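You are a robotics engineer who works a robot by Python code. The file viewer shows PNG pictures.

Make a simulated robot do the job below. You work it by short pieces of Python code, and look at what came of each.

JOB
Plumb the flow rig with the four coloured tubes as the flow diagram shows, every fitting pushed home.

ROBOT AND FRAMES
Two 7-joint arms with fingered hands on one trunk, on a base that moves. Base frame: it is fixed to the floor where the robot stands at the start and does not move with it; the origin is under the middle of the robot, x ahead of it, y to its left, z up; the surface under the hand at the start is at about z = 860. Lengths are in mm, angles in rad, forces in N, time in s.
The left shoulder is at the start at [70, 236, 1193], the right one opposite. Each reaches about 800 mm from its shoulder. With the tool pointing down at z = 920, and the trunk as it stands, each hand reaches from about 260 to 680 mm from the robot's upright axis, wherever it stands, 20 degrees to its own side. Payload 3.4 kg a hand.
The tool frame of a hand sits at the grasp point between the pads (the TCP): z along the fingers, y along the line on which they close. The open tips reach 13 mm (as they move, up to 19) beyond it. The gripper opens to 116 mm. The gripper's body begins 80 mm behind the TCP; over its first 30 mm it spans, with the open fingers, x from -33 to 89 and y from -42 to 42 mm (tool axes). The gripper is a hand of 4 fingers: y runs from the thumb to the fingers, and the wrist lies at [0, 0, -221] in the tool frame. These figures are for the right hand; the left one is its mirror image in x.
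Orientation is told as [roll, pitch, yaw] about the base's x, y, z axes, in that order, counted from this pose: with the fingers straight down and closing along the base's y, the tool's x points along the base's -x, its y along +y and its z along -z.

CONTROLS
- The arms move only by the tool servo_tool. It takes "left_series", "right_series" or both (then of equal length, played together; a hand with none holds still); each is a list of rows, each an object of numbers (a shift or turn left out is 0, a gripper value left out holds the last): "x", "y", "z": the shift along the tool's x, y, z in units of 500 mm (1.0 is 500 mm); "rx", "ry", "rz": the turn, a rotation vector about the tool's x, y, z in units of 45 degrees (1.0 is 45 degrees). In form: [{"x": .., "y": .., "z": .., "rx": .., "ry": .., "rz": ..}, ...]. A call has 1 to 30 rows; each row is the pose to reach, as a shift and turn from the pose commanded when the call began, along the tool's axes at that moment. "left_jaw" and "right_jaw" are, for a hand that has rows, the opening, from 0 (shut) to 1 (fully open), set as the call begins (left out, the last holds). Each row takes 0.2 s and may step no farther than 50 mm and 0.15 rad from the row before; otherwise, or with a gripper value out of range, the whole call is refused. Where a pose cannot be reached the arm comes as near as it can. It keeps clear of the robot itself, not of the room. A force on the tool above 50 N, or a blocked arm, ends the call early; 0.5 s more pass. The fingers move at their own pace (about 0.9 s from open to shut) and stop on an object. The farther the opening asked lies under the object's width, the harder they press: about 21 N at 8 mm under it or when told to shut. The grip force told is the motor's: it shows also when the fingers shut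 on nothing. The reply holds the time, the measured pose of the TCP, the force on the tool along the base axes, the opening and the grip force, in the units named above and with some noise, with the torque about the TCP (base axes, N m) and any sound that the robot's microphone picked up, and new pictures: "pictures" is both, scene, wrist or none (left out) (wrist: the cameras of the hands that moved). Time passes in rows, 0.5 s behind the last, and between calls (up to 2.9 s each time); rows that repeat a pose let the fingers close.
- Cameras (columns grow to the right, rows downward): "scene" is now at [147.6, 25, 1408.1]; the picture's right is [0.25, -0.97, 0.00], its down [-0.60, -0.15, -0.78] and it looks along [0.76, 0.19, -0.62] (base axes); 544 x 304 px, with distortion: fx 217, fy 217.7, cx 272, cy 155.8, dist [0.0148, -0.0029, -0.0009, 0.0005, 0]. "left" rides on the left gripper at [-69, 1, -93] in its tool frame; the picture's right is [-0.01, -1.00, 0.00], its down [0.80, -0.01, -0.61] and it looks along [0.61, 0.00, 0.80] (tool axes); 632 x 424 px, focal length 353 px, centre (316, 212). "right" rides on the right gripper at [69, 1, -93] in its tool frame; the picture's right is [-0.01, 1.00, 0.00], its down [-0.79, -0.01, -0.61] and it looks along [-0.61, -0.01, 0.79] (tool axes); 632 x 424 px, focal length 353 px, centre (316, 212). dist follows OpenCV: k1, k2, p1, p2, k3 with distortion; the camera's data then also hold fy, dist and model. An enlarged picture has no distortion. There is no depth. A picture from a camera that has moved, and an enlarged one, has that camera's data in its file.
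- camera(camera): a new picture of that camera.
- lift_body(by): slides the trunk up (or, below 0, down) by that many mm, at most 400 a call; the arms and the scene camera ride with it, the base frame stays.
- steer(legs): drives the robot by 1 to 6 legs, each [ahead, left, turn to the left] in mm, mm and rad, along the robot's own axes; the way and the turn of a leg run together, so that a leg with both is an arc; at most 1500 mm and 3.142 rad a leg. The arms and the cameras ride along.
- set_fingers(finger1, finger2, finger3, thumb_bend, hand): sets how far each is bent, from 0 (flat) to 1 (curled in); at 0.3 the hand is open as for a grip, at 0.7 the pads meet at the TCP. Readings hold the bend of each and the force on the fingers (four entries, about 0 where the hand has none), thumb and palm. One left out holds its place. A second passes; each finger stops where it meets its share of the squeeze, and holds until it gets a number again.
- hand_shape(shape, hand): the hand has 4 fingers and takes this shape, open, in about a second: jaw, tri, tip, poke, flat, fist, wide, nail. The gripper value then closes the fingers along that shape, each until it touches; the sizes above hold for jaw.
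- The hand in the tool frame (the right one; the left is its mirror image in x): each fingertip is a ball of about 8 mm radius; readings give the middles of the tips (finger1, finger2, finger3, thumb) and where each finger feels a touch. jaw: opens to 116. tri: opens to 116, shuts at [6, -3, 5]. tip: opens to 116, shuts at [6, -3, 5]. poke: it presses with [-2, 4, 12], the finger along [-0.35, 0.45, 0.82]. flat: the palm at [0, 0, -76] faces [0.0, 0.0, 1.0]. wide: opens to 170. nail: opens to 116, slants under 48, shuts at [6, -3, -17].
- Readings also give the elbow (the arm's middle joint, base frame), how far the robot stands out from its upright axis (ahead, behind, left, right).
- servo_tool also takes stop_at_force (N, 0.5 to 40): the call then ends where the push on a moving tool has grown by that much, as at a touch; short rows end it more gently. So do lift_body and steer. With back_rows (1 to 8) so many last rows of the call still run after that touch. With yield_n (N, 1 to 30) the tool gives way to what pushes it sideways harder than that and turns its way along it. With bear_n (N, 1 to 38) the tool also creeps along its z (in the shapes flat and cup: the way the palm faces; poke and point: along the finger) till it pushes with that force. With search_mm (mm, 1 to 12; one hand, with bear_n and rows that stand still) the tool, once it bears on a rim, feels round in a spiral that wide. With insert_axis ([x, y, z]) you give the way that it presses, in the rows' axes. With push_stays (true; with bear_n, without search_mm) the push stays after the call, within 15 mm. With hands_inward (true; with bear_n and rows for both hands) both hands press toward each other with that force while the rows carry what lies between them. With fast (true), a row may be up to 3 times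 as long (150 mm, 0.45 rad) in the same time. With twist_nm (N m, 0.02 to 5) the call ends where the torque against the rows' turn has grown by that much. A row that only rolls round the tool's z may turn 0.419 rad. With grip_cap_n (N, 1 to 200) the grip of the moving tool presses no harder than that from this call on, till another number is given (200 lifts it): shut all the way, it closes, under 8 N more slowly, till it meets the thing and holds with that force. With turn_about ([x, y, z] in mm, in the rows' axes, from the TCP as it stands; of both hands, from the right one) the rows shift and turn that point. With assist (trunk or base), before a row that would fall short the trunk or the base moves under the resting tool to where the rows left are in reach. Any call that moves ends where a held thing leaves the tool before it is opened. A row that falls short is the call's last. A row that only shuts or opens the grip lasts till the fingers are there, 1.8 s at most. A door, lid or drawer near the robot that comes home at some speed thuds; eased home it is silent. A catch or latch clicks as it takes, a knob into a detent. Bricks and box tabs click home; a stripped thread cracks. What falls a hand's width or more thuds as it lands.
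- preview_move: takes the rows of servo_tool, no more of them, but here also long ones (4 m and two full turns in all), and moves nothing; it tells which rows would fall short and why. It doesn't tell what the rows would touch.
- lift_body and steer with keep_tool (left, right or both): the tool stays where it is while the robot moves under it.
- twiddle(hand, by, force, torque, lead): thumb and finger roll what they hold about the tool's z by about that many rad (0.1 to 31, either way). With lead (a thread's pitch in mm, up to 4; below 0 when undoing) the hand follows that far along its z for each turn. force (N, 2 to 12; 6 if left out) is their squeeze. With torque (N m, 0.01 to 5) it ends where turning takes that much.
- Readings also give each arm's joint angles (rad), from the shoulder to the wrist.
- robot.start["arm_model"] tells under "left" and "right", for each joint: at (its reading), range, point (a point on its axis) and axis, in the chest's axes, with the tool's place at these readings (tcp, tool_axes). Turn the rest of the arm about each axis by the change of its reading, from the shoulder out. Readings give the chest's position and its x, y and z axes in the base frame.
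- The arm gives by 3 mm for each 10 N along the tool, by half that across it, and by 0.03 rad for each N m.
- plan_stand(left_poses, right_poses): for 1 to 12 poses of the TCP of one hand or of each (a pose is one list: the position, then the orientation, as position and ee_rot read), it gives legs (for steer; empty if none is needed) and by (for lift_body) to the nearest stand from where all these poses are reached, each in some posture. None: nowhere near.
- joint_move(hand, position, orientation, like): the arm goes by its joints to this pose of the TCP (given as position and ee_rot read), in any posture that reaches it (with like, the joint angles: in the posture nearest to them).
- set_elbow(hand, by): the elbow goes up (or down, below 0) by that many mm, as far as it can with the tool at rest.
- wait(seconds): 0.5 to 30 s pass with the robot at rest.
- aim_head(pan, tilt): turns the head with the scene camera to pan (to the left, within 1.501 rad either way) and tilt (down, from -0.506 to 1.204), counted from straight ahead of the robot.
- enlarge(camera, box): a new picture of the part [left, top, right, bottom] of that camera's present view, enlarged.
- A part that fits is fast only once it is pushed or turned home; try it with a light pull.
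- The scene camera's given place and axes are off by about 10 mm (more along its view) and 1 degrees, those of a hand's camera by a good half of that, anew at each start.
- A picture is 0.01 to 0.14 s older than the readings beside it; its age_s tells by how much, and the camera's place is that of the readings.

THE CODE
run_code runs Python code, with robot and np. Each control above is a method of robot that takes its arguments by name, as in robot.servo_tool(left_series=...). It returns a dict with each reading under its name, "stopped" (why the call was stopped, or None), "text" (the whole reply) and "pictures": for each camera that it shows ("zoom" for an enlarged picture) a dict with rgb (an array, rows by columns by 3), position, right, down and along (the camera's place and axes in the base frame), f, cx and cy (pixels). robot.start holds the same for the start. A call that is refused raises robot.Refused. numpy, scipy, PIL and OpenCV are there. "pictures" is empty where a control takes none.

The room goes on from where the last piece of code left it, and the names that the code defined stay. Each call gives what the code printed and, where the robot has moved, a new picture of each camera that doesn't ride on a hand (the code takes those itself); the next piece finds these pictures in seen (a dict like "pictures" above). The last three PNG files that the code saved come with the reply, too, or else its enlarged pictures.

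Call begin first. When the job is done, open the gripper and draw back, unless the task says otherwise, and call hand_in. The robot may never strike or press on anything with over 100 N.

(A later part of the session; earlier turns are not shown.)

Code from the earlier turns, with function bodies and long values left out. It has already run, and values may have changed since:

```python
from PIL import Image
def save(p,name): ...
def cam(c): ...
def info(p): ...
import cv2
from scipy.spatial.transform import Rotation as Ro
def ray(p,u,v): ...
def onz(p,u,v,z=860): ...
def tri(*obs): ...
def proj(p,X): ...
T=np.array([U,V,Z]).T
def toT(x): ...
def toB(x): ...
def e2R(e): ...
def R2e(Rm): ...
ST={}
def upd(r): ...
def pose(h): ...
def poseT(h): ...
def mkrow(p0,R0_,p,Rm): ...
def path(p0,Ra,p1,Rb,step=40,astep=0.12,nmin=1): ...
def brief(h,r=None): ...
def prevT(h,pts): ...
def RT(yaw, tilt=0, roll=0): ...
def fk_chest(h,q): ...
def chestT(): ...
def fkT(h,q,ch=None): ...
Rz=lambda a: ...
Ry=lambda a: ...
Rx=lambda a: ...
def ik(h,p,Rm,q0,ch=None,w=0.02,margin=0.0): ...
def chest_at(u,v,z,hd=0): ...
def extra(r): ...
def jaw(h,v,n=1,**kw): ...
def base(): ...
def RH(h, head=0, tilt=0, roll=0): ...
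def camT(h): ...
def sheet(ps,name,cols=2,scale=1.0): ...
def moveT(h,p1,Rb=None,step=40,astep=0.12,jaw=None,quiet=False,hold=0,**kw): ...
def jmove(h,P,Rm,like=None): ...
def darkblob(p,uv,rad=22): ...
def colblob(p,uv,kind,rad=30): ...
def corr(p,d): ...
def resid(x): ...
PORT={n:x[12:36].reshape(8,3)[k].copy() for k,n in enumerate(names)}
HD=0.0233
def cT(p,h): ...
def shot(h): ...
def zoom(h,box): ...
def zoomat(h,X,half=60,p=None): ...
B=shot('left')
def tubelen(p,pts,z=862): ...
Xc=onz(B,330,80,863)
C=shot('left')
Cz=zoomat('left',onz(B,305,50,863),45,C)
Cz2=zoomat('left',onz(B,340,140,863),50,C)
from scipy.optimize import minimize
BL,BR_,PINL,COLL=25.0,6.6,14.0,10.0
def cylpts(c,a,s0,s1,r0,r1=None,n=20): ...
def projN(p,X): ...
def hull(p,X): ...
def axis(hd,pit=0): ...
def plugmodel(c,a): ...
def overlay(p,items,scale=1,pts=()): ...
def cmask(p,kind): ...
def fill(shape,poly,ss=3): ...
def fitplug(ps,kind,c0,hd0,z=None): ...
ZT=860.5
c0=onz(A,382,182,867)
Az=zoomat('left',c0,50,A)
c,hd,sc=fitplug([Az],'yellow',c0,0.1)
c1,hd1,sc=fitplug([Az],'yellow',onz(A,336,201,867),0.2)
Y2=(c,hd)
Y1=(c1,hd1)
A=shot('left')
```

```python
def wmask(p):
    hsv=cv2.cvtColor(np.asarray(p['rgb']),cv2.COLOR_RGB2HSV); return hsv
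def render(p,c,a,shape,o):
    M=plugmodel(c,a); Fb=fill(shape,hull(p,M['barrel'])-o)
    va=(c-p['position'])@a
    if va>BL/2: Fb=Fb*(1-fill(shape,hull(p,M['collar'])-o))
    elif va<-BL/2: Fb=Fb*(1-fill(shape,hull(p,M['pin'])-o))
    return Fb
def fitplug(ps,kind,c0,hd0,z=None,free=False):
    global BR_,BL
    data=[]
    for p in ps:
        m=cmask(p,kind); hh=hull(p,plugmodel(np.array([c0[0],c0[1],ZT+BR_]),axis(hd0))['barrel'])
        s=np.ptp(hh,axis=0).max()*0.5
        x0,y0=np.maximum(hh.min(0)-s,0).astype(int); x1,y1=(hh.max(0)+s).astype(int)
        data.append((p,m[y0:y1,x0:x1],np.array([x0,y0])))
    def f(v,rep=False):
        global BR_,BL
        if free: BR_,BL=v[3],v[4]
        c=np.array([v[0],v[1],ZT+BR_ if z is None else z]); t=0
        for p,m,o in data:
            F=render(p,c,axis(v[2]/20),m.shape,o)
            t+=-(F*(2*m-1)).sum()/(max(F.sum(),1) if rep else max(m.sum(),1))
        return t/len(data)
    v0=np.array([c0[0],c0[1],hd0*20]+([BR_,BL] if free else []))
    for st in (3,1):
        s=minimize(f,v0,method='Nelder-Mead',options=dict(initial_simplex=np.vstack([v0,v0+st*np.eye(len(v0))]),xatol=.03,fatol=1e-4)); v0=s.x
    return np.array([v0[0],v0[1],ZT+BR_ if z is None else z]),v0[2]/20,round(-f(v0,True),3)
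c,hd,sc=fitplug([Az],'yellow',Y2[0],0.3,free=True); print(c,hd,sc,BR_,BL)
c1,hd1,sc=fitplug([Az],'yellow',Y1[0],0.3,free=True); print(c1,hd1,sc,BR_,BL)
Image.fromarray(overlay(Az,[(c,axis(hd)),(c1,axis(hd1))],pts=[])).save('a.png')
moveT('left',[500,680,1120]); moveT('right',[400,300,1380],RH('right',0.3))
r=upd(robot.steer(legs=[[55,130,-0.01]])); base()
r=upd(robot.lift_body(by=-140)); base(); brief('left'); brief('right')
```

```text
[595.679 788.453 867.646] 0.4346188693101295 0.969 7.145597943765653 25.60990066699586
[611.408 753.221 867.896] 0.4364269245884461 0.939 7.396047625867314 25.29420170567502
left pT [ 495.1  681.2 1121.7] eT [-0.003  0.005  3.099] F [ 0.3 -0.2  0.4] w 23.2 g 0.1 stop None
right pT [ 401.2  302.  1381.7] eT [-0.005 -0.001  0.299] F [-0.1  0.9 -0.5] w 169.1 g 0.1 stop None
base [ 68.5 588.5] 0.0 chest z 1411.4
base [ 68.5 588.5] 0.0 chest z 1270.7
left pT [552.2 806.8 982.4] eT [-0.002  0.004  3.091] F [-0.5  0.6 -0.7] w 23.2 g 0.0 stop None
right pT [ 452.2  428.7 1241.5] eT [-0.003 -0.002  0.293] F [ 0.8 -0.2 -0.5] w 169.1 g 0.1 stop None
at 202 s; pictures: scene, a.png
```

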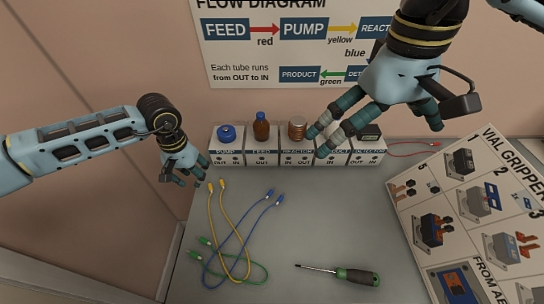

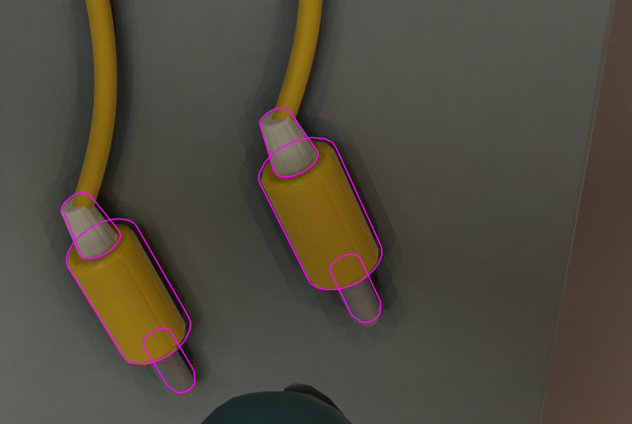

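```python
BR_,BL=7.0,25.5
moveT('left',[590,670,910],RH('left',-0.05))
r=moveT('left',[590,670,882],step=10,stop_at_force=3)
r=moveT('left',[590,670,866],step=1,stop_at_force=2.5); print(ST['left_fingertips'],ST['left_finger forces'])
r=upd(robot.wait(seconds=1)); brief('left'); print(ST['left_joint angles'])
A=shot('left'); save(A,'b.png')
moveT('left',[590,670,920])
```

```text
left pT [589.2 668.6 910.6] eT [-0.004  0.004  3.091] F [ 0.7 -0.3 -0.4] w 23.2 g 0.0 stop None
left pT [592.4 670.7 881.6] eT [-0.002  0.004  3.091] F [-0.4 -0.1  0.7] w 23.2 g 0.0 stop None
left pT [590.5 669.9 873.9] eT [-0.004  0.004  3.091] F [0.1 0.1 0. ] w 23.3 g 0.0 stop stopped in row 10 (left hand): the force on the tool changed by as much as was asked; the commanded pose now lies on the row's line, as far along as the tool got
[[-18.5, 18.6, 5.1], [18.2, 19.4, 5.4], [18.7, -19.8, 5.7], [-18.9, -19.6, 4.9]] [0.0, 0.1, 0.1, 0.0, 0.0, 0.1]
left pT [589.8 670.5 874.8] eT [-0.002  0.004  3.091] F [ 0.6 -0.5  0.6] w 23.3 g 0.0 stop None
[1.239, 0.34, -1.634, 1.229, -1.822, 1.306, 2.452]
left pT [589.1 670.3 921.1] eT [-0.003  0.     3.092] F [-0.3  0.1  0.4] w 23.9 g 0.1 stop None
at 210 s; pictures: scene, b.png
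```

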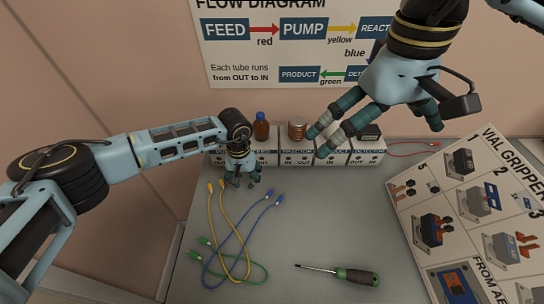

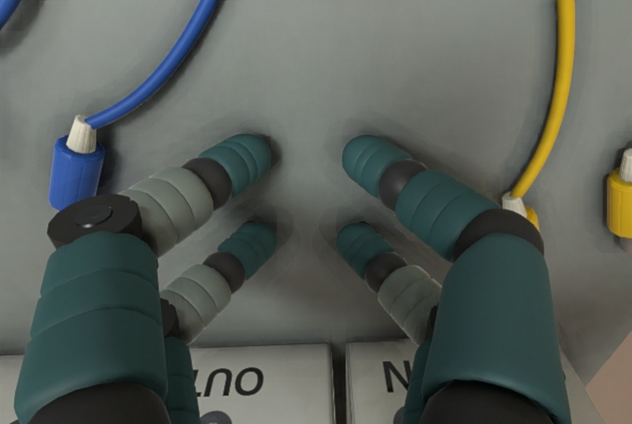

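```python
def fingers(h,front=None,rear=None,n=1):
    a=dict(hand=h)
    if front is not None: a.update(finger2=front,finger3=front)
    if rear is not None: a.update(finger1=rear,thumb_bend=rear)
    for _ in range(n): r=upd(robot.set_fingers(**a))
    return r
def fstate(h):
    t=ST[h+'_fingertips']; print('  bend',ST[h+'_bend'],'front tips',t[1],t[2],'ff',ST[h+'_finger forces'])
def sg(h): return 1 if h=='left' else -1
def tcp_for(h,G,Rm):
    # TCP so that the front pinch point (tip centres) lies at G
    return np.array(G,float)-Rm@np.array([19*sg(h),0,5.0])
def pinch(h):
    p,Rm=poseT(h); t=np.array(ST[h+'_fingertips']); return p+Rm@((t[1]+t[2])/2)
def goto(h,P,Rm,tol=0.8,n=3,**kw):
    r=moveT(h,P,Rm,quiet=True,hold=1,**kw)
    for _ in range(n):
        if r['stopped'] or r['off']: break
        if np.linalg.norm(poseT(h)[0]-P)<tol*2: break
        r=moveT(h,P,Rm,quiet=True,hold=1,**kw)
    brief(h,r); return r
c,hd=np.array([595.7,788.4,867.5]),0.43
Rm=RH('left',hd)
moveT('left',tcp_for('left',c-2*axis(hd)+[0,0,45],Rm),Rm)
fingers('left',0.625,0.08,n=2); fstate('left'); print(ST['left_joint angles'])
A=shot('left'); Az=zoomat('left',c,60,A)
c,hd,sc=fitplug([A],'yellow',c,hd); print(c,hd,sc)
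c,hd,sc=fitplug([Az],'yellow',c,hd); print(c,hd,sc)
save(A,'a.png'); Image.fromarray(overlay(Az,[(c,axis(hd))])).save('b.png')
```

```text
left pT [578.7 780.5 915. ] eT [ 0.005  0.001 -2.71 ] F [ 0.2 -0.5  0. ] w 23.9 g 0.0 stop None
  bend [0.15, 0.62, 0.62, 0.05] front tips [18.2, 19.4, 5.4] [18.7, -19.8, 5.7] ff [0.0, 0.0, 0.0, 0.0, 0.0, 0.0]
[1.267, 0.707, -1.559, 1.51, -1.796, 1.367, 2.822]
[594.217 788.984 867.5  ] 0.41391303000374097 0.946
[594.085 789.021 867.5  ] 0.4266279191472767 0.953
at 214 s; pictures: scene, a.png, b.png
```

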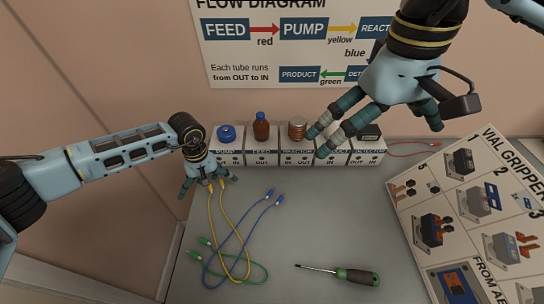

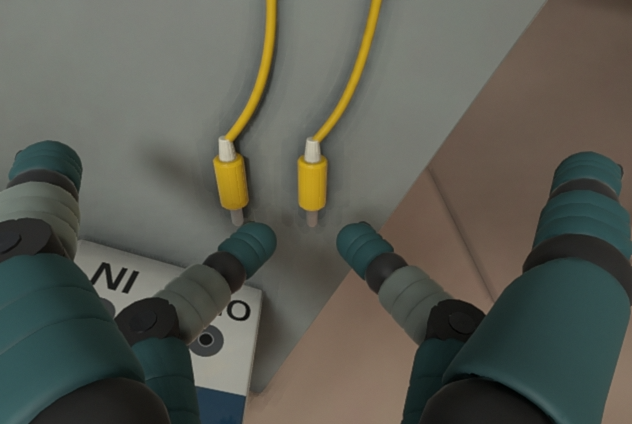

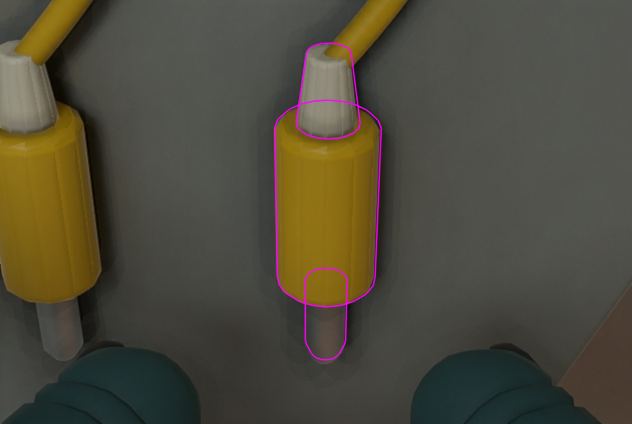

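```python
Rm=RH('left',hd)
G=c-2*axis(hd); G[2]=869.8
goto('left',tcp_for('left',G+[0,0,14],Rm),Rm,step=15)
r=goto('left',tcp_for('left',G,Rm),Rm,step=3,stop_at_force=3)
A=shot('left'); save(A,'a.png')
fingers('left',0.8); fstate('left'); brief('left')
A2=shot('left'); save(A2,'b.png')
p,_=poseT('left')
moveT('left',p+[0,0,25],Rm,step=6); fstate('left')
A3=shot('left'); Az=zoom('left',[200,150,410,290]); save(Az,'c.png')
```

```text
left pT [574.2 780.  889.7] eT [-0.001 -0.008 -2.714] F [ 0.2  0.3 -0.3] w 159.4 g 0.0 stop None
left pT [574.9 780.1 874.3] eT [-0.006  0.003 -2.713] F [0.  0.  0.2] w 156.4 g 0.0 stop None
  bend [0.08, 0.68, 0.68, 0.05] front tips [19.7, 11.7, 3.7] [19.3, -12.4, 3.7] ff [0.1, 5.9, 6.0, 0.0, 0.0, 0.0]
left pT [575.  780.2 874.2] eT [-0.006  0.003 -2.713] F [0.2 0.2 0. ] w 156.4 g 5.9 stop None
left pT [573.7 780.3 900.1] eT [ 0.003  0.    -2.713] F [-0.3 -0.7 -0.7] w 156.4 g 5.9 stop None
  bend [0.08, 0.68, 0.68, 0.05] front tips [19.7, 11.7, 3.7] [19.3, -12.4, 3.7] ff [0.0, 5.9, 6.1, 0.1, 0.0, 0.1]
at 219 s; pictures: scene, a.png, b.png, c.png
```

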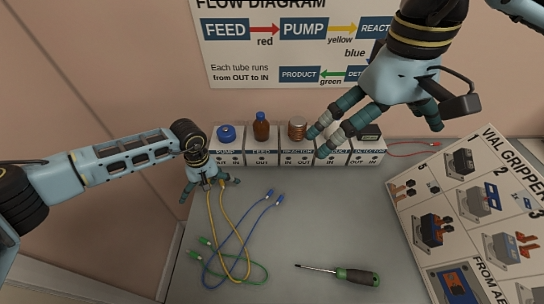

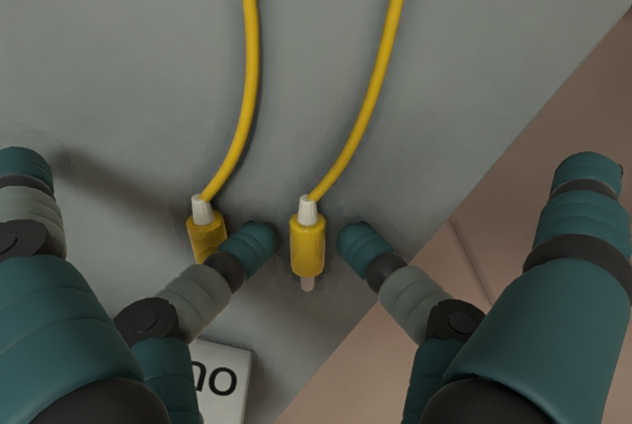

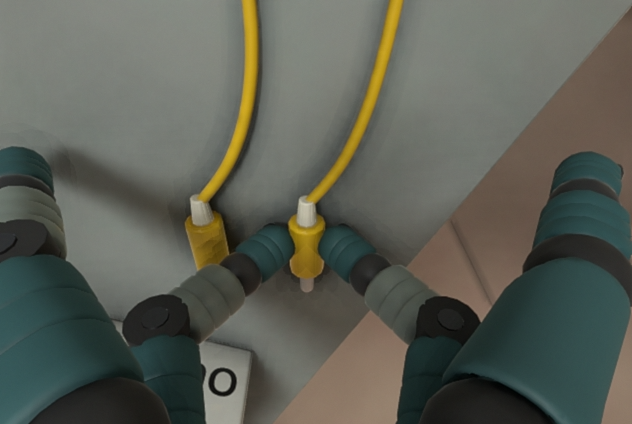

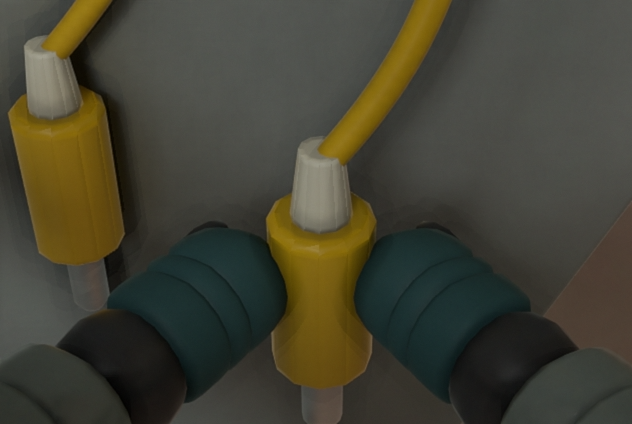

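```python
def toolof(p,h):
    # tool pose (table frame) that belongs to a calibrated picture
    Rc=np.array([p['right'],p['down'],p['along']]).T
    Rt=Rc@CAMR[h].T; return p['position']-Rt@CAMP[h],Rt
CAMR={};CAMP={}
for h in('left','right'):
    Rs=[];Ps=[]
    for k in range(4):
        r=robot.camera(camera=h); 
        p=cT(r['pictures'][h],h)
        pt,Rt=(toT(r[h+'_position']),T.T@e2R(r[h+'_ee_rot'])) if h+'_position' in r else poseT(h)
        Rs.append(Rt.T@np.array([p['right'],p['down'],p['along']]).T); Ps.append(Rt.T@(p['position']-pt))
    CAMR[h]=Ro.from_matrix(Rs).mean().as_matrix(); CAMP[h]=np.mean(Ps,0); print(h,np.array(Ps),CAMR[h],list(r.keys())[:6])
def intool(p,h):
    q=dict(p); q['position']=CAMP[h]; q['right'],q['down'],q['along']=CAMR[h].T; return q
c,hd,sc=fitplug([A],'yellow',c,hd); print(c,hd,sc)
pt,Rt=toolof(A,'left'); ct=Rt.T@(c-pt); at=Rt.T@axis(hd); print(pt,ct,at)
sheet([overlay(intool(A2,'left'),[(ct,at)],3)[450:874,600:1232],overlay(intool(Az,'left'),[(ct,at)])],'a.png')
```

```text
left [[-74.739  -1.147 -97.626]
 [-74.739  -1.147 -97.626]
 [-74.739  -1.147 -97.626]
 [-74.739  -1.147 -97.626]] [[-0.013  0.795  0.606]
 [-1.    -0.009 -0.009]
 [-0.002 -0.606  0.796]] ['stopped', 'text', 'taken', 'pictures']
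right [[ 66.043   0.425 -92.135]
 [ 66.043   0.425 -92.135]
 [ 66.043   0.425 -92.135]
 [ 66.043   0.425 -92.135]] [[-0.013 -0.793 -0.609]
 [ 1.    -0.01  -0.008]
 [ 0.    -0.609  0.793]] ['stopped', 'text', 'taken', 'pictures']
[594.43  787.628 867.5  ] 0.4287851318956533 0.918
[574.757 779.387 874.517] [21.286  0.753  7.11 ] [1.    0.002 0.004]
at 219 s; pictures: a.png
```

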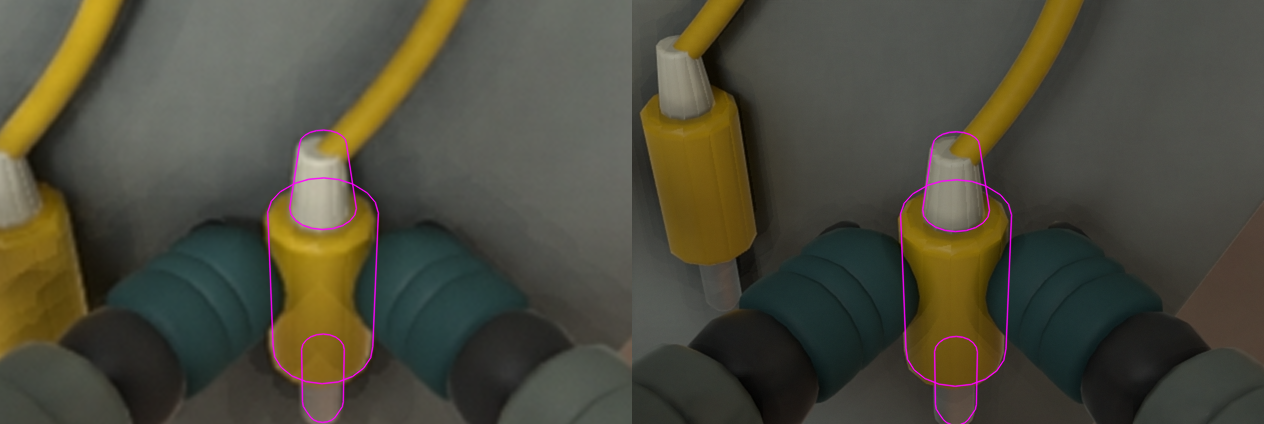

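```python
AX=axis(HD)
HOLD={}
HOLD['left']=(np.array([21.5,0.4,7.1]),np.array([1,0,0.]))
def pose_for(h,cw,aw=None):
    aw=AX if aw is None else aw
    ct,at=HOLD[h]; Rn=RH(h,np.arctan2(aw[1],aw[0]))
    an=Rn@at; v=np.cross(an,aw); s=np.linalg.norm(v)
    Rm=(Ro.from_rotvec(v/s*np.arcsin(s)).as_matrix() if s>1e-6 else np.eye(3))@Rn
    return cw-Rm@ct,Rm
def plugnow(h,p=None):
    pt,Rt=poseT(h) if p is None else toolof(p,h); ct,at=HOLD[h]; return pt+Rt@ct,Rt@at
TIP=BL/2+PINL
def before(h,n,gap,dv=0,dz=0): return pose_for(h,PORT[n]-AX*(TIP+gap)+np.array([0,dv,dz]))
moveT('left',*before('left','PUMP_OUT',35),step=12)
A=shot('left'); cc,s=darkblob(A,proj(A,PORT['PUMP_OUT']),30); print(cc,proj(A,PORT['PUMP_OUT']),s)
def onface(p,uv,n):
    o,d=ray(p,*uv); return o+d*((PORT[n]-o)@AX)/(d@AX)
print(onface(A,cc,'PUMP_OUT')-PORT['PUMP_OUT'])
goto('left',*before('left','PUMP_OUT',8),step=8)
B=shot('left'); Bz=zoomat('left',PORT['PUMP_OUT']-AX*20,70,B)
Image.fromarray(overlay(Bz,[plugnow('left',Bz)],pts=[PORT['PUMP_OUT']])).save('a.png')
prevT('right',[([560,600,1100],RH('right',1.0,0.2)),([580,640,960],RH('right',1.3,0.45))])
```

```text
left pT [602.5 765.2 912.4] eT [ 0.003  0.002 -3.122] F [-0.9 -0.5 -0.4] w 156.5 g 5.6 stop None
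[313.044 335.685] [313.006 334.293] (31.72077751159668, 36.74067687988281)
[-0.001  0.024  0.791]
left pT [629.5 767.1 913. ] eT [-0.008  0.004 -3.121] F [-0.7  0.1  0.3] w 156.5 g 6.1 stop None
every row is in reach
right fingertips at the last pose, as now bent (base frame): [[706.0, 389.0, 963.0], [726.0, 417.0, 981.0], [870.0, 297.0, 981.0], [848.0, 270.0, 965.0]]
at 223 s; pictures: scene, a.png
```

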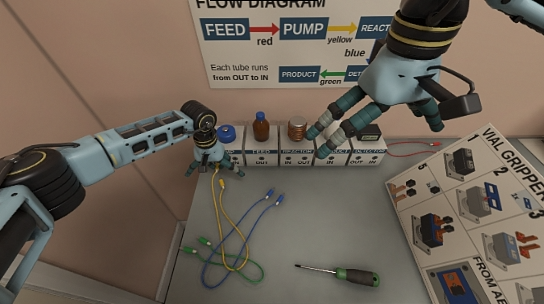

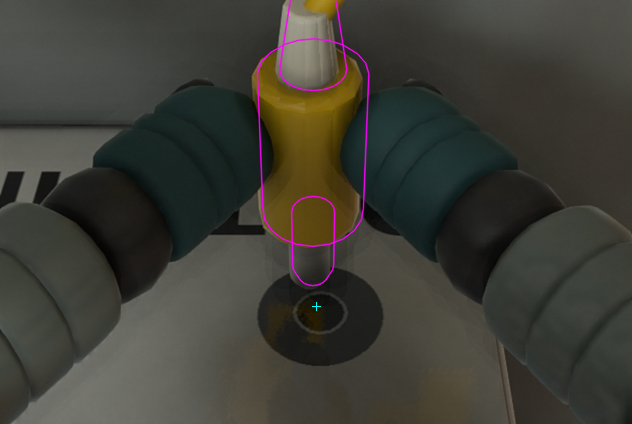

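```python
d=onface(Bz,(320,314),'PUMP_OUT')-PORT['PUMP_OUT']; print(d)
cN,aN=plugnow('left',Bz); print(cN+aN*TIP-PORT['PUMP_OUT'],aN)
def push(h,dist,f,step=1.0,lat=(0,0),**kw):
    p,Rm=poseT(h)
    r=moveT(h,p+AX*dist+np.array([0,lat[0],lat[1]]),Rm,step=step,stop_at_force=f,quiet=True,**kw)
    extra(r)
    if not r['stopped']: brief(h,r)
    return r
def depth(h,n):
    cN,aN=plugnow(h); t=cN+aN*TIP-PORT[n]; print('  tip depth %.1f lat %.1f up %.1f'%(t@AX,t@np.cross([0,0,1],AX),t[2])); return t@AX
goto('left',*before('left','PUMP_OUT',4,dv=0.6,dz=0.9),step=2); depth('left','PUMP_OUT')
r=push('left',9,5); depth('left','PUMP_OUT'); fstate('left')
B=shot('left'); Bz=zoomat('left',PORT['PUMP_OUT']-AX*15,70,B)
Image.fromarray(overlay(Bz,[plugnow('left',Bz)],pts=[PORT['PUMP_OUT']])).save('a.png')
```

```text
[-0.012  0.526  1.462]
[-7.263 -0.673  0.713] [1.    0.022 0.005]
left pT [632.3 768.4 913.7] eT [ 0.     0.    -3.119] F [-1.  -0.1  0.5] w 156.5 g 5.7 stop None
  tip depth -4.0 lat 0.2 up 0.9
left pT [640.3 768.8 916. ] eT [ 0.     0.    -3.119] F [0.4 0.2 0.2] w 156.5 g 0.0 stop stopped in row 9 (left hand): the held thing left the tool; the commanded pose is now the measured one
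  tip depth 3.9 lat 0.4 up 3.2
  bend [0.08, 0.72, 0.72, 0.05] front tips [19.2, 5.5, 0.4] [18.5, -6.3, 1.0] ff [0.0, 0.0, 0.0, 0.0, 0.1, 0.0]
at 227 s; pictures: scene, a.png
```

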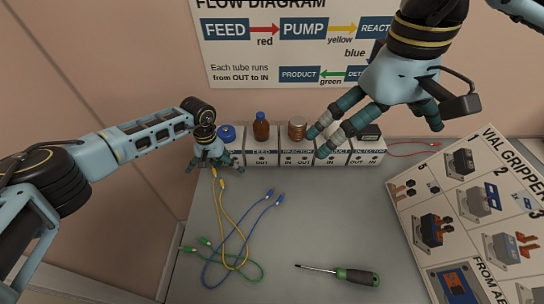

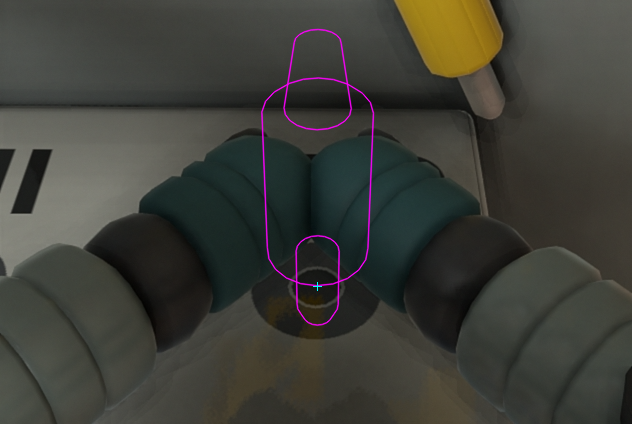

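```python
moveT('left',[590,765,950],RH('left',HD))
fingers('left',0.55)
A=shot('left'); save(A,'a.png')
moveT('left',[590,765,915],RH('left',HD),hold=2)
p0,Ra=poseT('left')
cmd=p0.copy()
for k in range(8):
    d=AX*(4 if k<4 else -4)
    rows=[mkrow(p0,Ra,p0+d*j/4,Ra) for j in range(1,5)]
    r=upd(robot.servo_tool(left_series=rows,stop_at_force=5)); cmd+=d
    p,Rm=poseT('left'); pf,Rf,_=fkT('left',ST['left_joint angles'])
    print(np.round(p-cmd,1),np.round(Ro.from_matrix(Rm@Ra.T).as_rotvec(),3),ST['chest position'][2],np.round(pf-p,1))
```

```text
left pT [588.9 766.  950.3] eT [ 0.002  0.001 -3.118] F [-0.6  0.1  0. ] w 156.5 g 0.0 stop None
left pT [590.8 763.9 912. ] eT [-0.001 -0.002 -3.12 ] F [-0.6  0.3 -0.3] w 156.5 g 0.1 stop None
[-0.4 -0.9  1.9] [-0.002 -0.003 -0.001] 1270.8 [-1.2  0.6  0. ]
[-0.7  0.8  2.6] [-0.002 -0.003 -0.001] 1270.8 [-0.3 -0.3 -0.4]
[0.7 0.9 1.5] [-0.002 -0.003  0.001] 1270.8 [-0.8 -0.8  1. ]
[0.1 1.7 1.9] [-0.002 -0.001  0.001] 1270.8 [-0.4 -1.4  0.8]
[0.6 0.4 1. ] [-0.002 -0.003  0.001] 1270.8 [-1.  -0.6  1. ]
[1.6 0.5 2.6] [-0.002 -0.003 -0.001] 1270.8 [-1.8 -0.4 -0. ]
[0.9 0.3 1.2] [-0.002 -0.003  0.001] 1270.8 [-0.7  0.1  1.6]
[0.8 0.1 1.9] [-0.002 -0.003  0.001] 1270.8 [-0.6  0.2  0.5]
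at 239 s; pictures: scene, a.png
```

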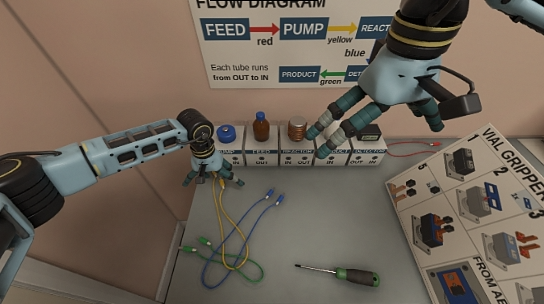

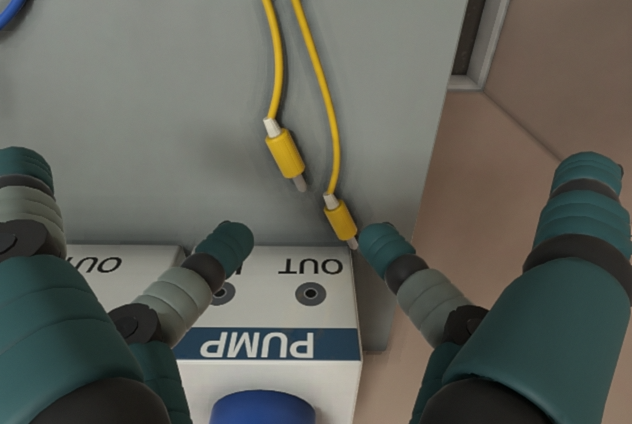

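```python
def topview(p,u0=270,u1=720,v0=180,v1=870,s=1.3,z=863):
    # rectified: u up, v to the left
    W,H=int((v1-v0)*s),int((u1-u0)*s)
    vv,uu=np.meshgrid(v1-(np.arange(W)+.5)/s,u1-(np.arange(H)+.5)/s)
    X=np.stack([uu,vv,np.full_like(uu,z)],-1).reshape(-1,3)
    q=projN(p,X).reshape(H,W,2).astype(np.float32)-0.5
    im=cv2.remap(np.asarray(p['rgb']),q[...,0],q[...,1],cv2.INTER_CUBIC)
    im=np.clip(im.astype(np.float32)*(130/max(np.median(im[im.sum(-1)>0]),1)),0,255).astype(np.uint8)
    for u in range(int(np.ceil(u0/50)*50),u1,50):
        y=int((u1-u)*s); cv2.line(im,(0,y),(8,y),(255,255,255)); cv2.putText(im,str(u),(10,y+4),0,0.35,(255,255,255))
        for v in range(int(np.ceil(v0/50)*50),v1,50): cv2.circle(im,(int((v1-v)*s),y),1,(255,255,255),-1)
    for v in range(int(np.ceil(v0/50)*50),v1,50):
        xx=int((v1-v)*s); cv2.putText(im,str(v),(xx-10,H-4),0,0.35,(255,255,255))
    return im
def svim(im,n): Image.fromarray(im).save(n)
upd(robot.hand_shape(shape='wide',hand='left'))
moveT('left',[500,720,1100],RH('left',0,-0.5),hold=2)
B=shot('left'); save(B,'a.png'); svim(topview(B,270,720,450,880,1.8),'b.png')
```

```text
left pT [ 497.   719.7 1098.4] eT [-0.005 -0.501 -3.135] F [-0.6  0.1 -0.2] w 169.1 g 0.0 stop None
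at 242 s; pictures: scene, a.png, b.png
```

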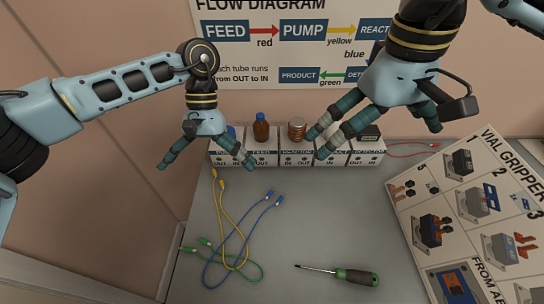

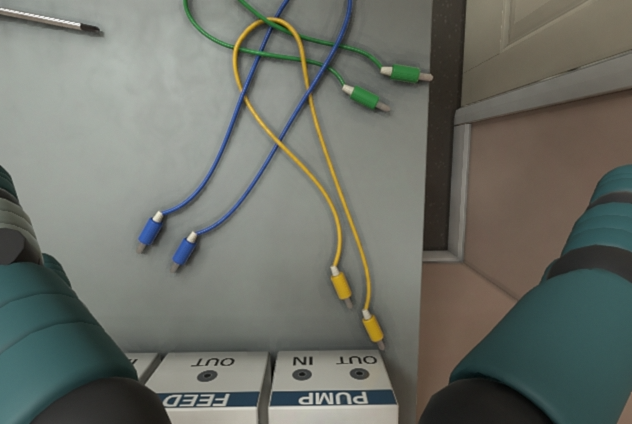

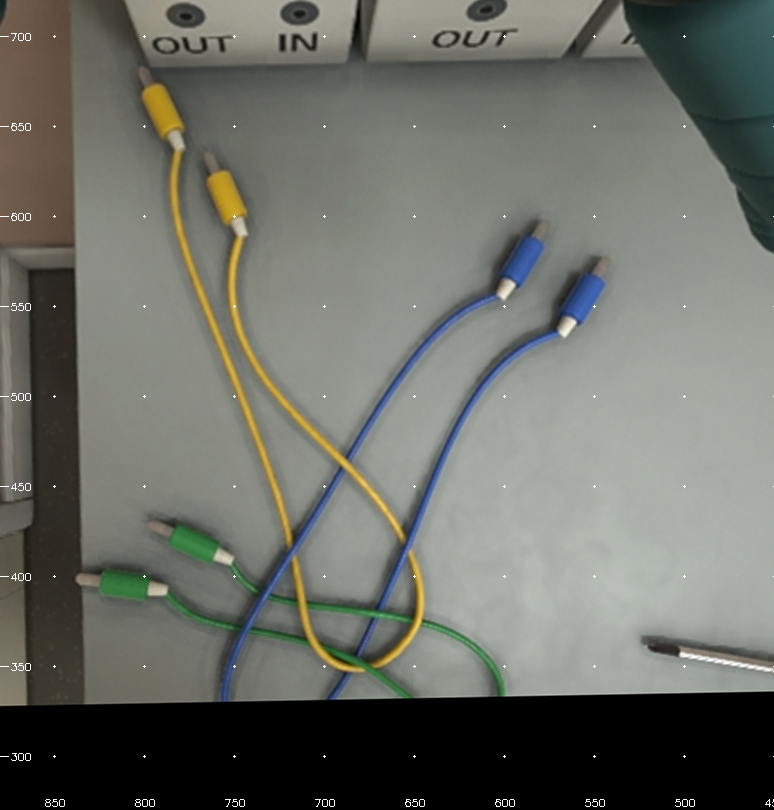

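```python
def hover(h,kind,c,hd,front=0.625,rear=0.08,up=45,back=2,show=True):
    c=np.array([c[0],c[1],ZT+7]); Rm=RH(h,hd)
    r=moveT(h,tcp_for(h,c-back*axis(hd)+[0,0,up],Rm),Rm)
    if r['off']: return c,hd
    if front is not None:
        fingers(h,front,rear,n=1)
        for _ in range(2):
            if abs(ST[h+'_bend'][1]-front)>0.02 or abs(ST[h+'_bend'][0]-rear)>0.06: fingers(h,front,rear)
    A=shot(h); Az=zoomat(h,c,70,A)
    c,hd,sc=fitplug([Az],kind,c,hd); print('plug',c,round(hd,3),sc,ST[h+'_joint angles'])
    if show: sheet([A,overlay(Az,[(c,axis(hd))])],'a.png')
    return c,hd
c,hd,sc=fitplug([B],'blue',[575,590],-0.55); print(c,hd,sc)
upd(robot.hand_shape(shape='jaw',hand='left'))
moveT('left',[550,600,980],RH('left',hd),jaw=0.25)
c,hd=hover('left','blue',c,hd)
```

```text
[572.833 591.894 867.5  ] -0.5639837125213818 0.778
left pT [553.4 598.  982.4] eT [0.004 0.    2.573] F [-1.5  1.  -1. ] w 27.7 g 0.1 stop None
left pT [554.7 605.4 915.2] eT [0.002 0.002 2.574] F [-0.5 -0.2 -0.1] w 28.2 g 0.1 stop None
plug [574.014 591.221 867.5  ] -0.551 0.898 [1.459, 0.229, -1.84, 1.358, -1.623, 1.257, 2.157]
at 250 s; pictures: scene, a.png
```

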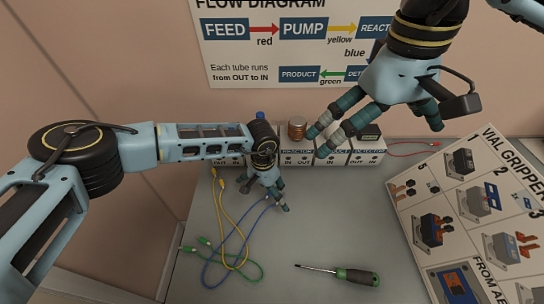

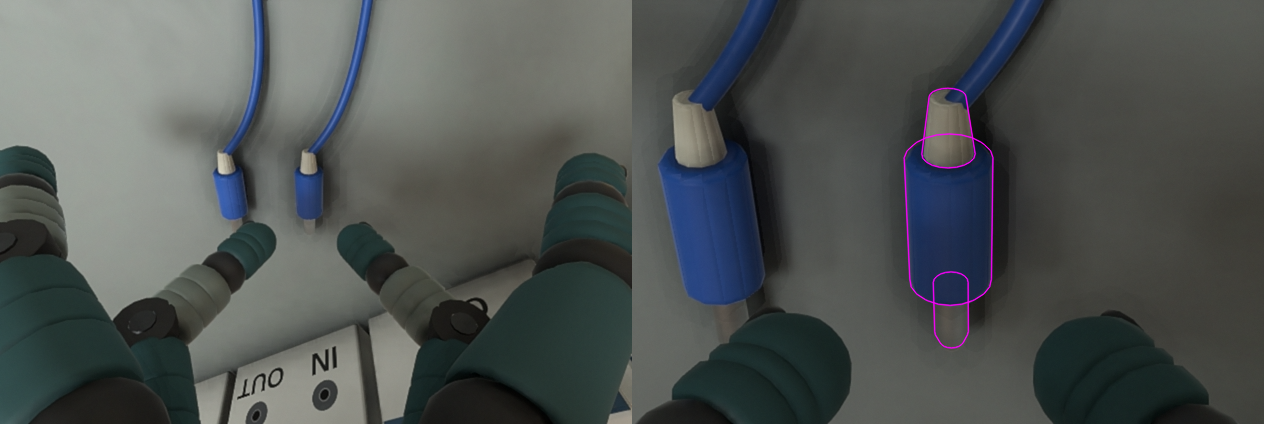

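```python
def rel(h,d,n=1,rot=None,**kw):
    # pure relative move (table frame), no re-basing on the noisy reading
    p0,Ra=poseT(h); d=np.array(d,float)
    rows=[mkrow(p0,Ra,p0+d*j/n,Ra if rot is None else Ro.from_rotvec(np.array(rot)*j/n).as_matrix()@Ra) for j in range(1,n+1)]
    r=upd(robot.servo_tool(**{h+'_series':rows},**kw)); return r
def force(h,t=0.6):
    upd(robot.wait(seconds=t)); return toT(ST[h+'_contact_force'])
h='left'; Rm=RH(h,hd)
G=c-1*axis(hd); G[2]=869.8
goto(h,tcp_for(h,G+[0,0,14],Rm),Rm,step=15)
A=shot(h); pt,Rt=toolof(A,h); c2,hd2,sc=fitplug([A],'blue',c,hd); print(Rt.T@(c2-pt),sc)
r=rel(h,[0,0,-10],3,stop_at_force=3); brief(h,r)
r=upd(robot.servo_tool(left_series=[dict(z=0)]*6,bear_n=5)); brief(h,r); extra(r); print(force(h)); fstate(h)
A=shot(h)
fingers(h,0.85); fstate(h); print(force(h)); brief(h)
A2=shot(h); sheet([A,A2],'a.png')
```

```text
left pT [557.5 602.5 889. ] eT [ 0.    -0.002  2.59 ] F [ 1.   0.1 -0.3] w 156.7 g 0.1 stop None
[19.493  0.476 19.434] 0.754
left pT [557.  602.7 878.1] eT [ 0.    -0.001  2.59 ] F [-0.2  0.5  0. ] w 156.7 g 0.0 stop None
left pT [557.8 603.  873.4] eT [0.    0.004 2.591] F [-0.6  0.4  8.5] w 156.7 g 4.1 stop None
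[-0.256  1.309  8.8  ]
  bend [0.08, 0.62, 0.62, 0.14] front tips [18.7, 19.4, 4.9] [18.4, -18.3, 5.3] ff [0.1, 2.9, 5.0, 0.0, 0.0, 0.0]
  bend [0.08, 0.66, 0.69, 0.14] front tips [19.8, 15.2, 3.1] [19.0, -10.5, 2.5] ff [0.0, 6.9, 3.8, 0.0, 0.0, 0.1]
[0.051 0.132 3.3  ]
left pT [556.6 600.6 872.8] eT [0.001 0.002 2.592] F [0.1 0.1 3.3] w 156.7 g 5.9 stop None
at 256 s; pictures: scene, a.png
```

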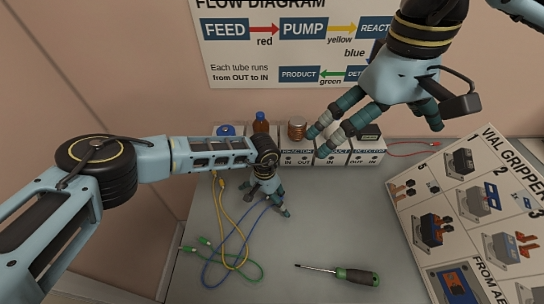

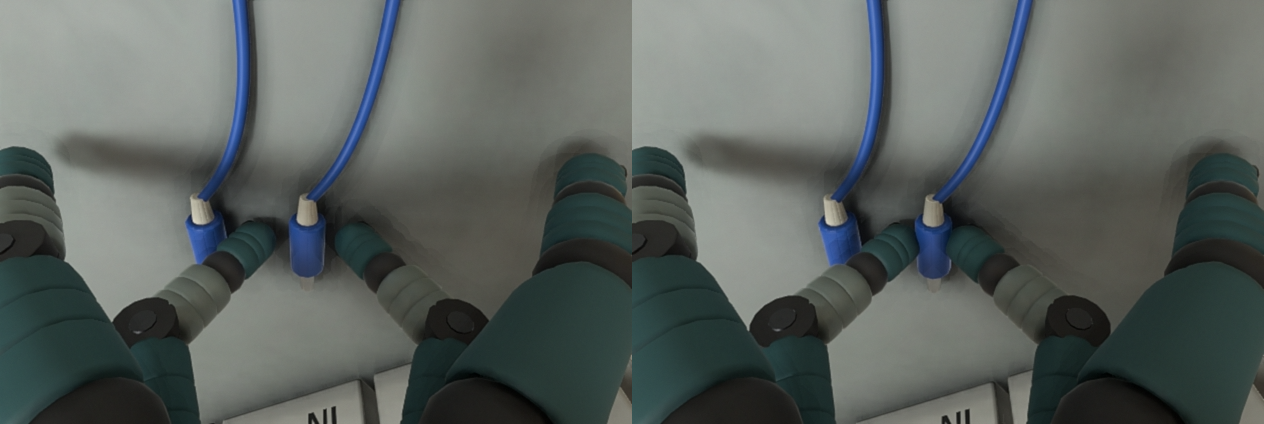

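```python
r=rel(h,[0,0,10],3); fingers(h,0.85); fstate(h)
r=rel(h,[0,0,30],3); fstate(h)
A=shot(h)
p,Rm=poseT(h)
r=moveT(h,[570,480,930],RH(h,-0.8),step=10,stop_at_force=4); fstate(h)
A2=shot(h); sheet([A,A2],'a.png')
r=upd(robot.aim_head(pan=0,tilt=1.0))
```

```text
bend [0.08, 0.65, 0.7, 0.14] front tips [18.6, 15.8, 3.6] [18.8, -8.5, 3.7] ff [0.0, 6.6, 6.3, 0.0, 0.0, 0.1]
  bend [0.08, 0.65, 0.7, 0.14] front tips [18.6, 15.8, 3.6] [18.8, -8.5, 3.7] ff [0.1, 6.5, 6.1, 0.0, 0.1, 0.1]
left pT [569.8 480.2 927.5] eT [-0.005  0.003  2.346] F [ 0.1 -0.8  0. ] w 156.7 g 6.5 stop None
  bend [0.08, 0.65, 0.7, 0.14] front tips [18.6, 15.8, 3.6] [18.8, -8.5, 3.7] ff [0.0, 6.4, 6.2, 0.1, 0.0, 0.0]
at 268 s; pictures: scene, a.png
```

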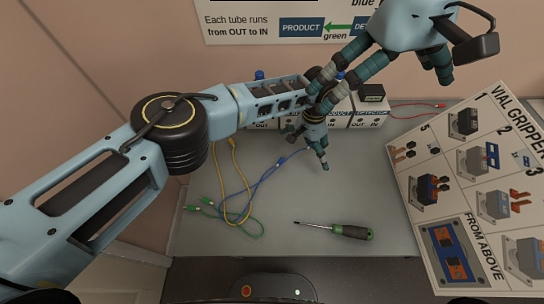

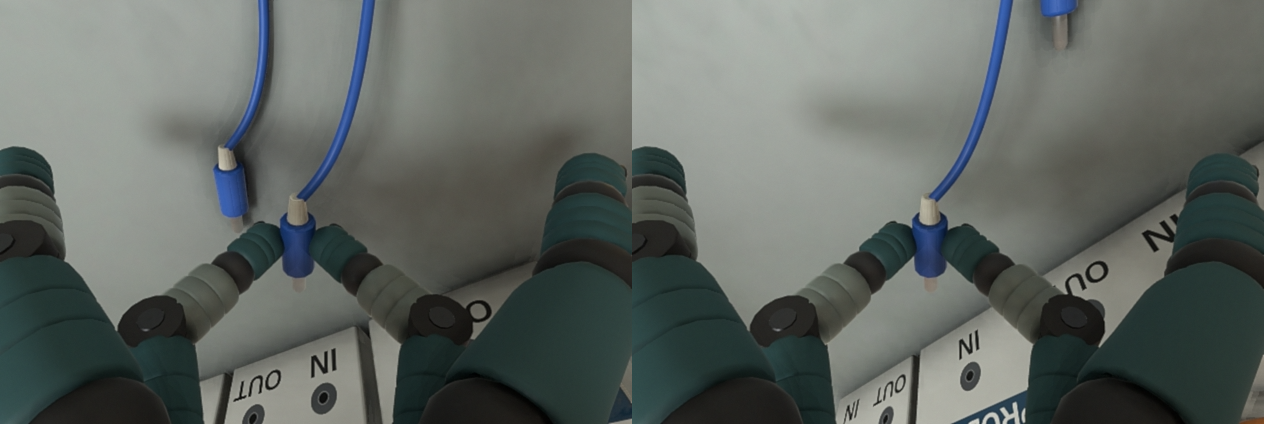

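```python
def szoom(box,name=None):
    p=robot.enlarge(camera='scene',box=box)['pictures']['zoom']
    if name: save(p,name)
    return p
moveT('right',[420,250,1300],RH('right',0.3))
z1=szoom([170,110,350,250])
r=moveT(h,[570,390,930],RH(h,-0.9),step=10,stop_at_force=4); fstate(h)
z2=szoom([170,110,350,250])
sheet([z1,z2],'a.png')
```

```text
right pT [ 419.   250.  1296.9] eT [-0.001 -0.003  0.302] F [-1.1 -0.7  0.1] w 169.1 g 0.0 stop None
left pT [569.  464.3 928.2] eT [-0.001 -0.003  2.327] F [-1.4 -0.3 -0.7] w 156.7 g 6.8 stop None
  !! off by 74.3 0.085 [1.372, -0.393, -1.772, 0.545, -1.56, 1.349, 1.71]
  bend [0.08, 0.65, 0.7, 0.14] front tips [18.6, 15.8, 3.6] [18.8, -8.5, 3.7] ff [0.0, 6.4, 6.3, 0.1, 0.0, 0.0]
at 271 s; pictures: scene, a.png
```

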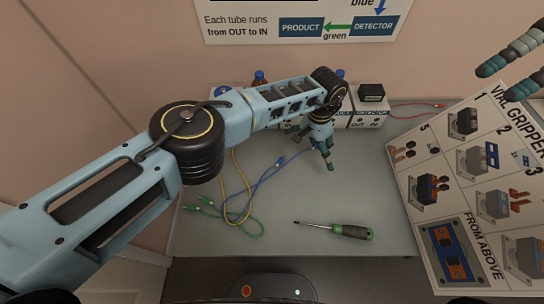

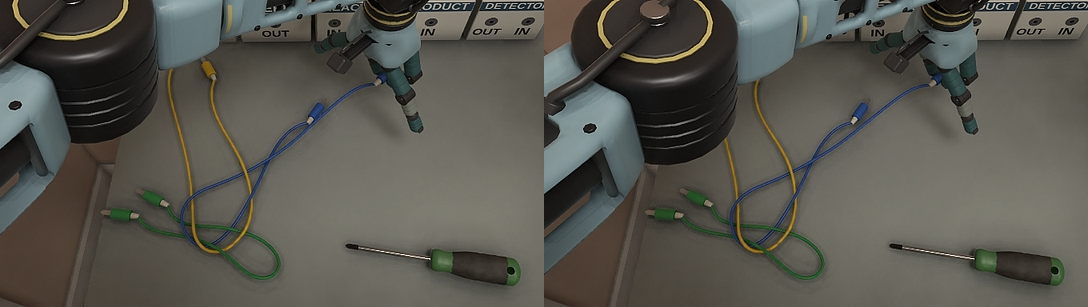

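```python
r=moveT(h,[500,580,1080],RH(h,-0.7),step=12,stop_at_force=4); fstate(h)
z1=szoom([150,90,350,250])
r=upd(robot.lift_body(by=120)); brief(h,r)
z2=szoom([150,90,350,250])
sheet([z1,z2],'a.png')
```

```text
left pT [ 497.4  581.8 1081.1] eT [0.001 0.005 2.443] F [ 0.2 -0.  -1.2] w 156.7 g 6.4 stop None
  bend [0.08, 0.65, 0.7, 0.14] front tips [18.6, 15.8, 3.6] [18.8, -8.5, 3.7] ff [0.0, 6.2, 6.1, 0.0, 0.0, 0.1]
left pT [ 500.2  580.2 1200.2] eT [0.001 0.005 2.443] F [-0.8  0.1  0.6] w 156.7 g 5.7 stop None
at 282 s; pictures: scene, a.png
```

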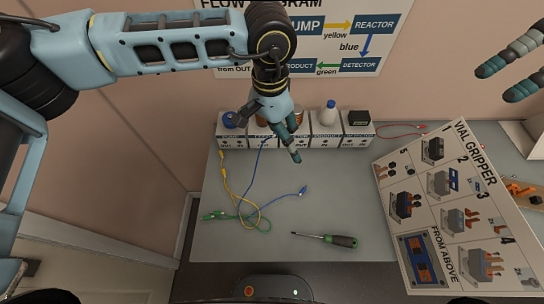

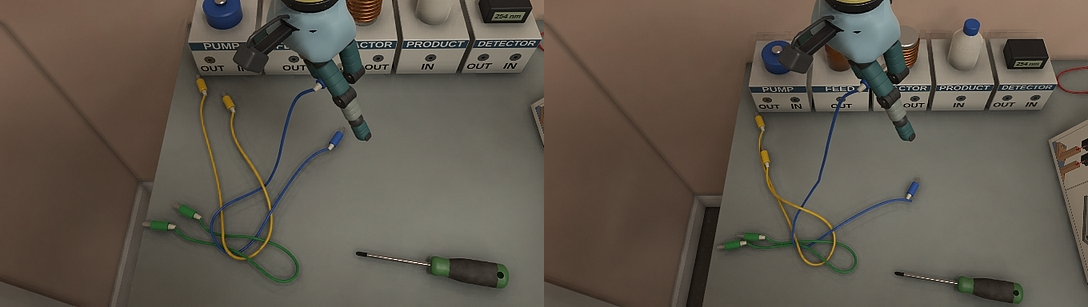

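```python
moveT('right',[400,430,1200],RH('right',1.3))
moveT('right',[400,520,980],RH('right',1.4,0.15),hold=2)
B=shot('right'); save(B,'a.png')
Bz=zoomat('right',[390,700,880],70,B); save(Bz,'b.png')
```

```text
right pT [ 398.6  429.8 1201.3] eT [-0.001  0.     1.297] F [ 0.1  0.3 -0.3] w 169.1 g 0.1 stop None
right pT [402.9 522.3 977.7] eT [ 0.003 -0.146  1.397] F [-0.3 -0.1 -0.8] w 169.0 g 0.2 stop None
at 291 s; pictures: scene, a.png, b.png
```

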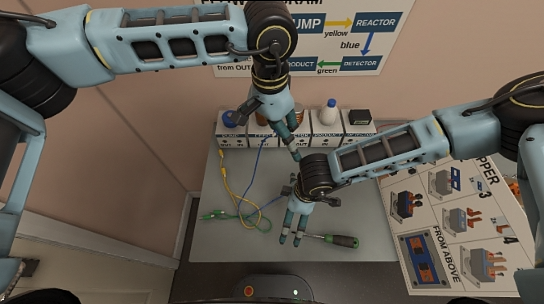

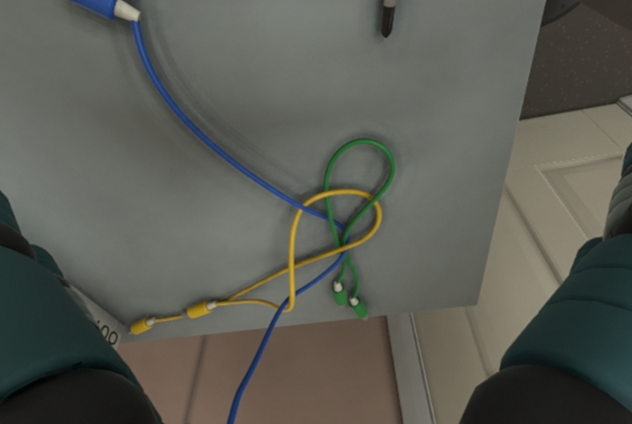

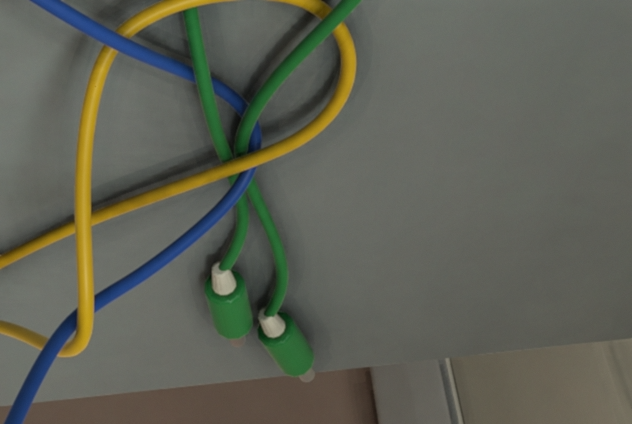

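```python
ims=[]
for P,tl in (([480,590,1270],0.2),([470,600,1340],0.4)):
    r=moveT(h,P,RH(h,-0.7,tl),step=10,stop_at_force=4); fstate(h)
    ims.append(shot('right'))
    if r['stopped'] or r['off']: break
sheet(ims,'a.png')
```

```text
left pT [ 480.6  590.6 1270. ] eT [-0.003  0.196  2.445] F [-0.4  0.  -0.5] w 156.7 g 6.0 stop None
  bend [0.08, 0.65, 0.7, 0.14] front tips [19.3, 15.4, 3.8] [18.8, -8.5, 3.7] ff [0.0, 5.9, 6.0, 0.0, 0.0, 0.0]
left pT [ 470.6  599.2 1339.7] eT [0.002 0.4   2.44 ] F [-0.1 -0.4 -0.3] w 156.7 g 5.7 stop None
  bend [0.08, 0.65, 0.7, 0.14] front tips [19.3, 15.4, 3.8] [18.8, -8.5, 3.7] ff [0.0, 6.0, 6.0, 0.0, 0.1, 0.0]
at 299 s; pictures: scene, a.png
```

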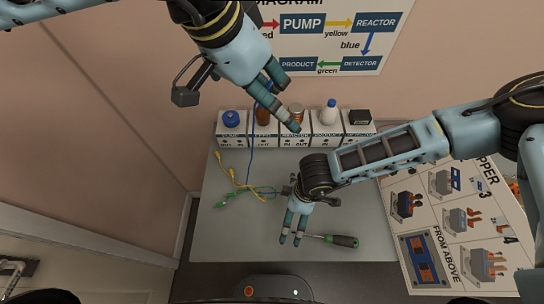

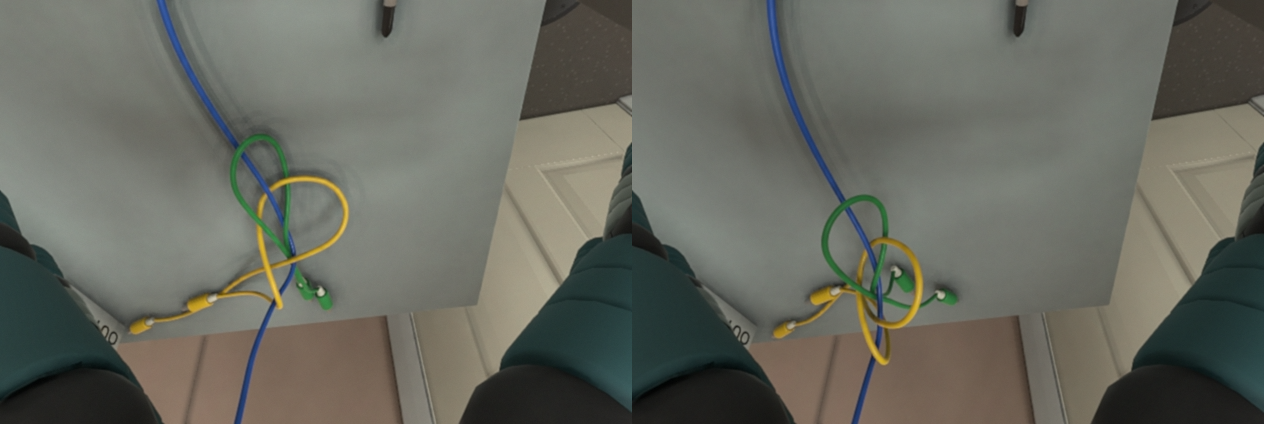

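```python
B=ims[-1]
moveT('right',[370,480,990],RH('right',1.2,0.55),hold=2)
B2=shot('right'); save(B2,'a.png')
print(tri((B,243,285),(B2,*proj(B2,[440,660,930])))[0])
Bz=zoomat('right',[440,660,950],120,B2); save(Bz,'b.png')
szoom([190,120,320,240],'c.png');
```

```text
right pT [368.6 477.5 990. ] eT [ 0.002 -0.551  1.208] F [-0.6  0.2 -0.6] w 169.0 g 0.0 stop None
[439.832 606.546 951.176]
at 301 s; pictures: scene, a.png, b.png, c.png
```

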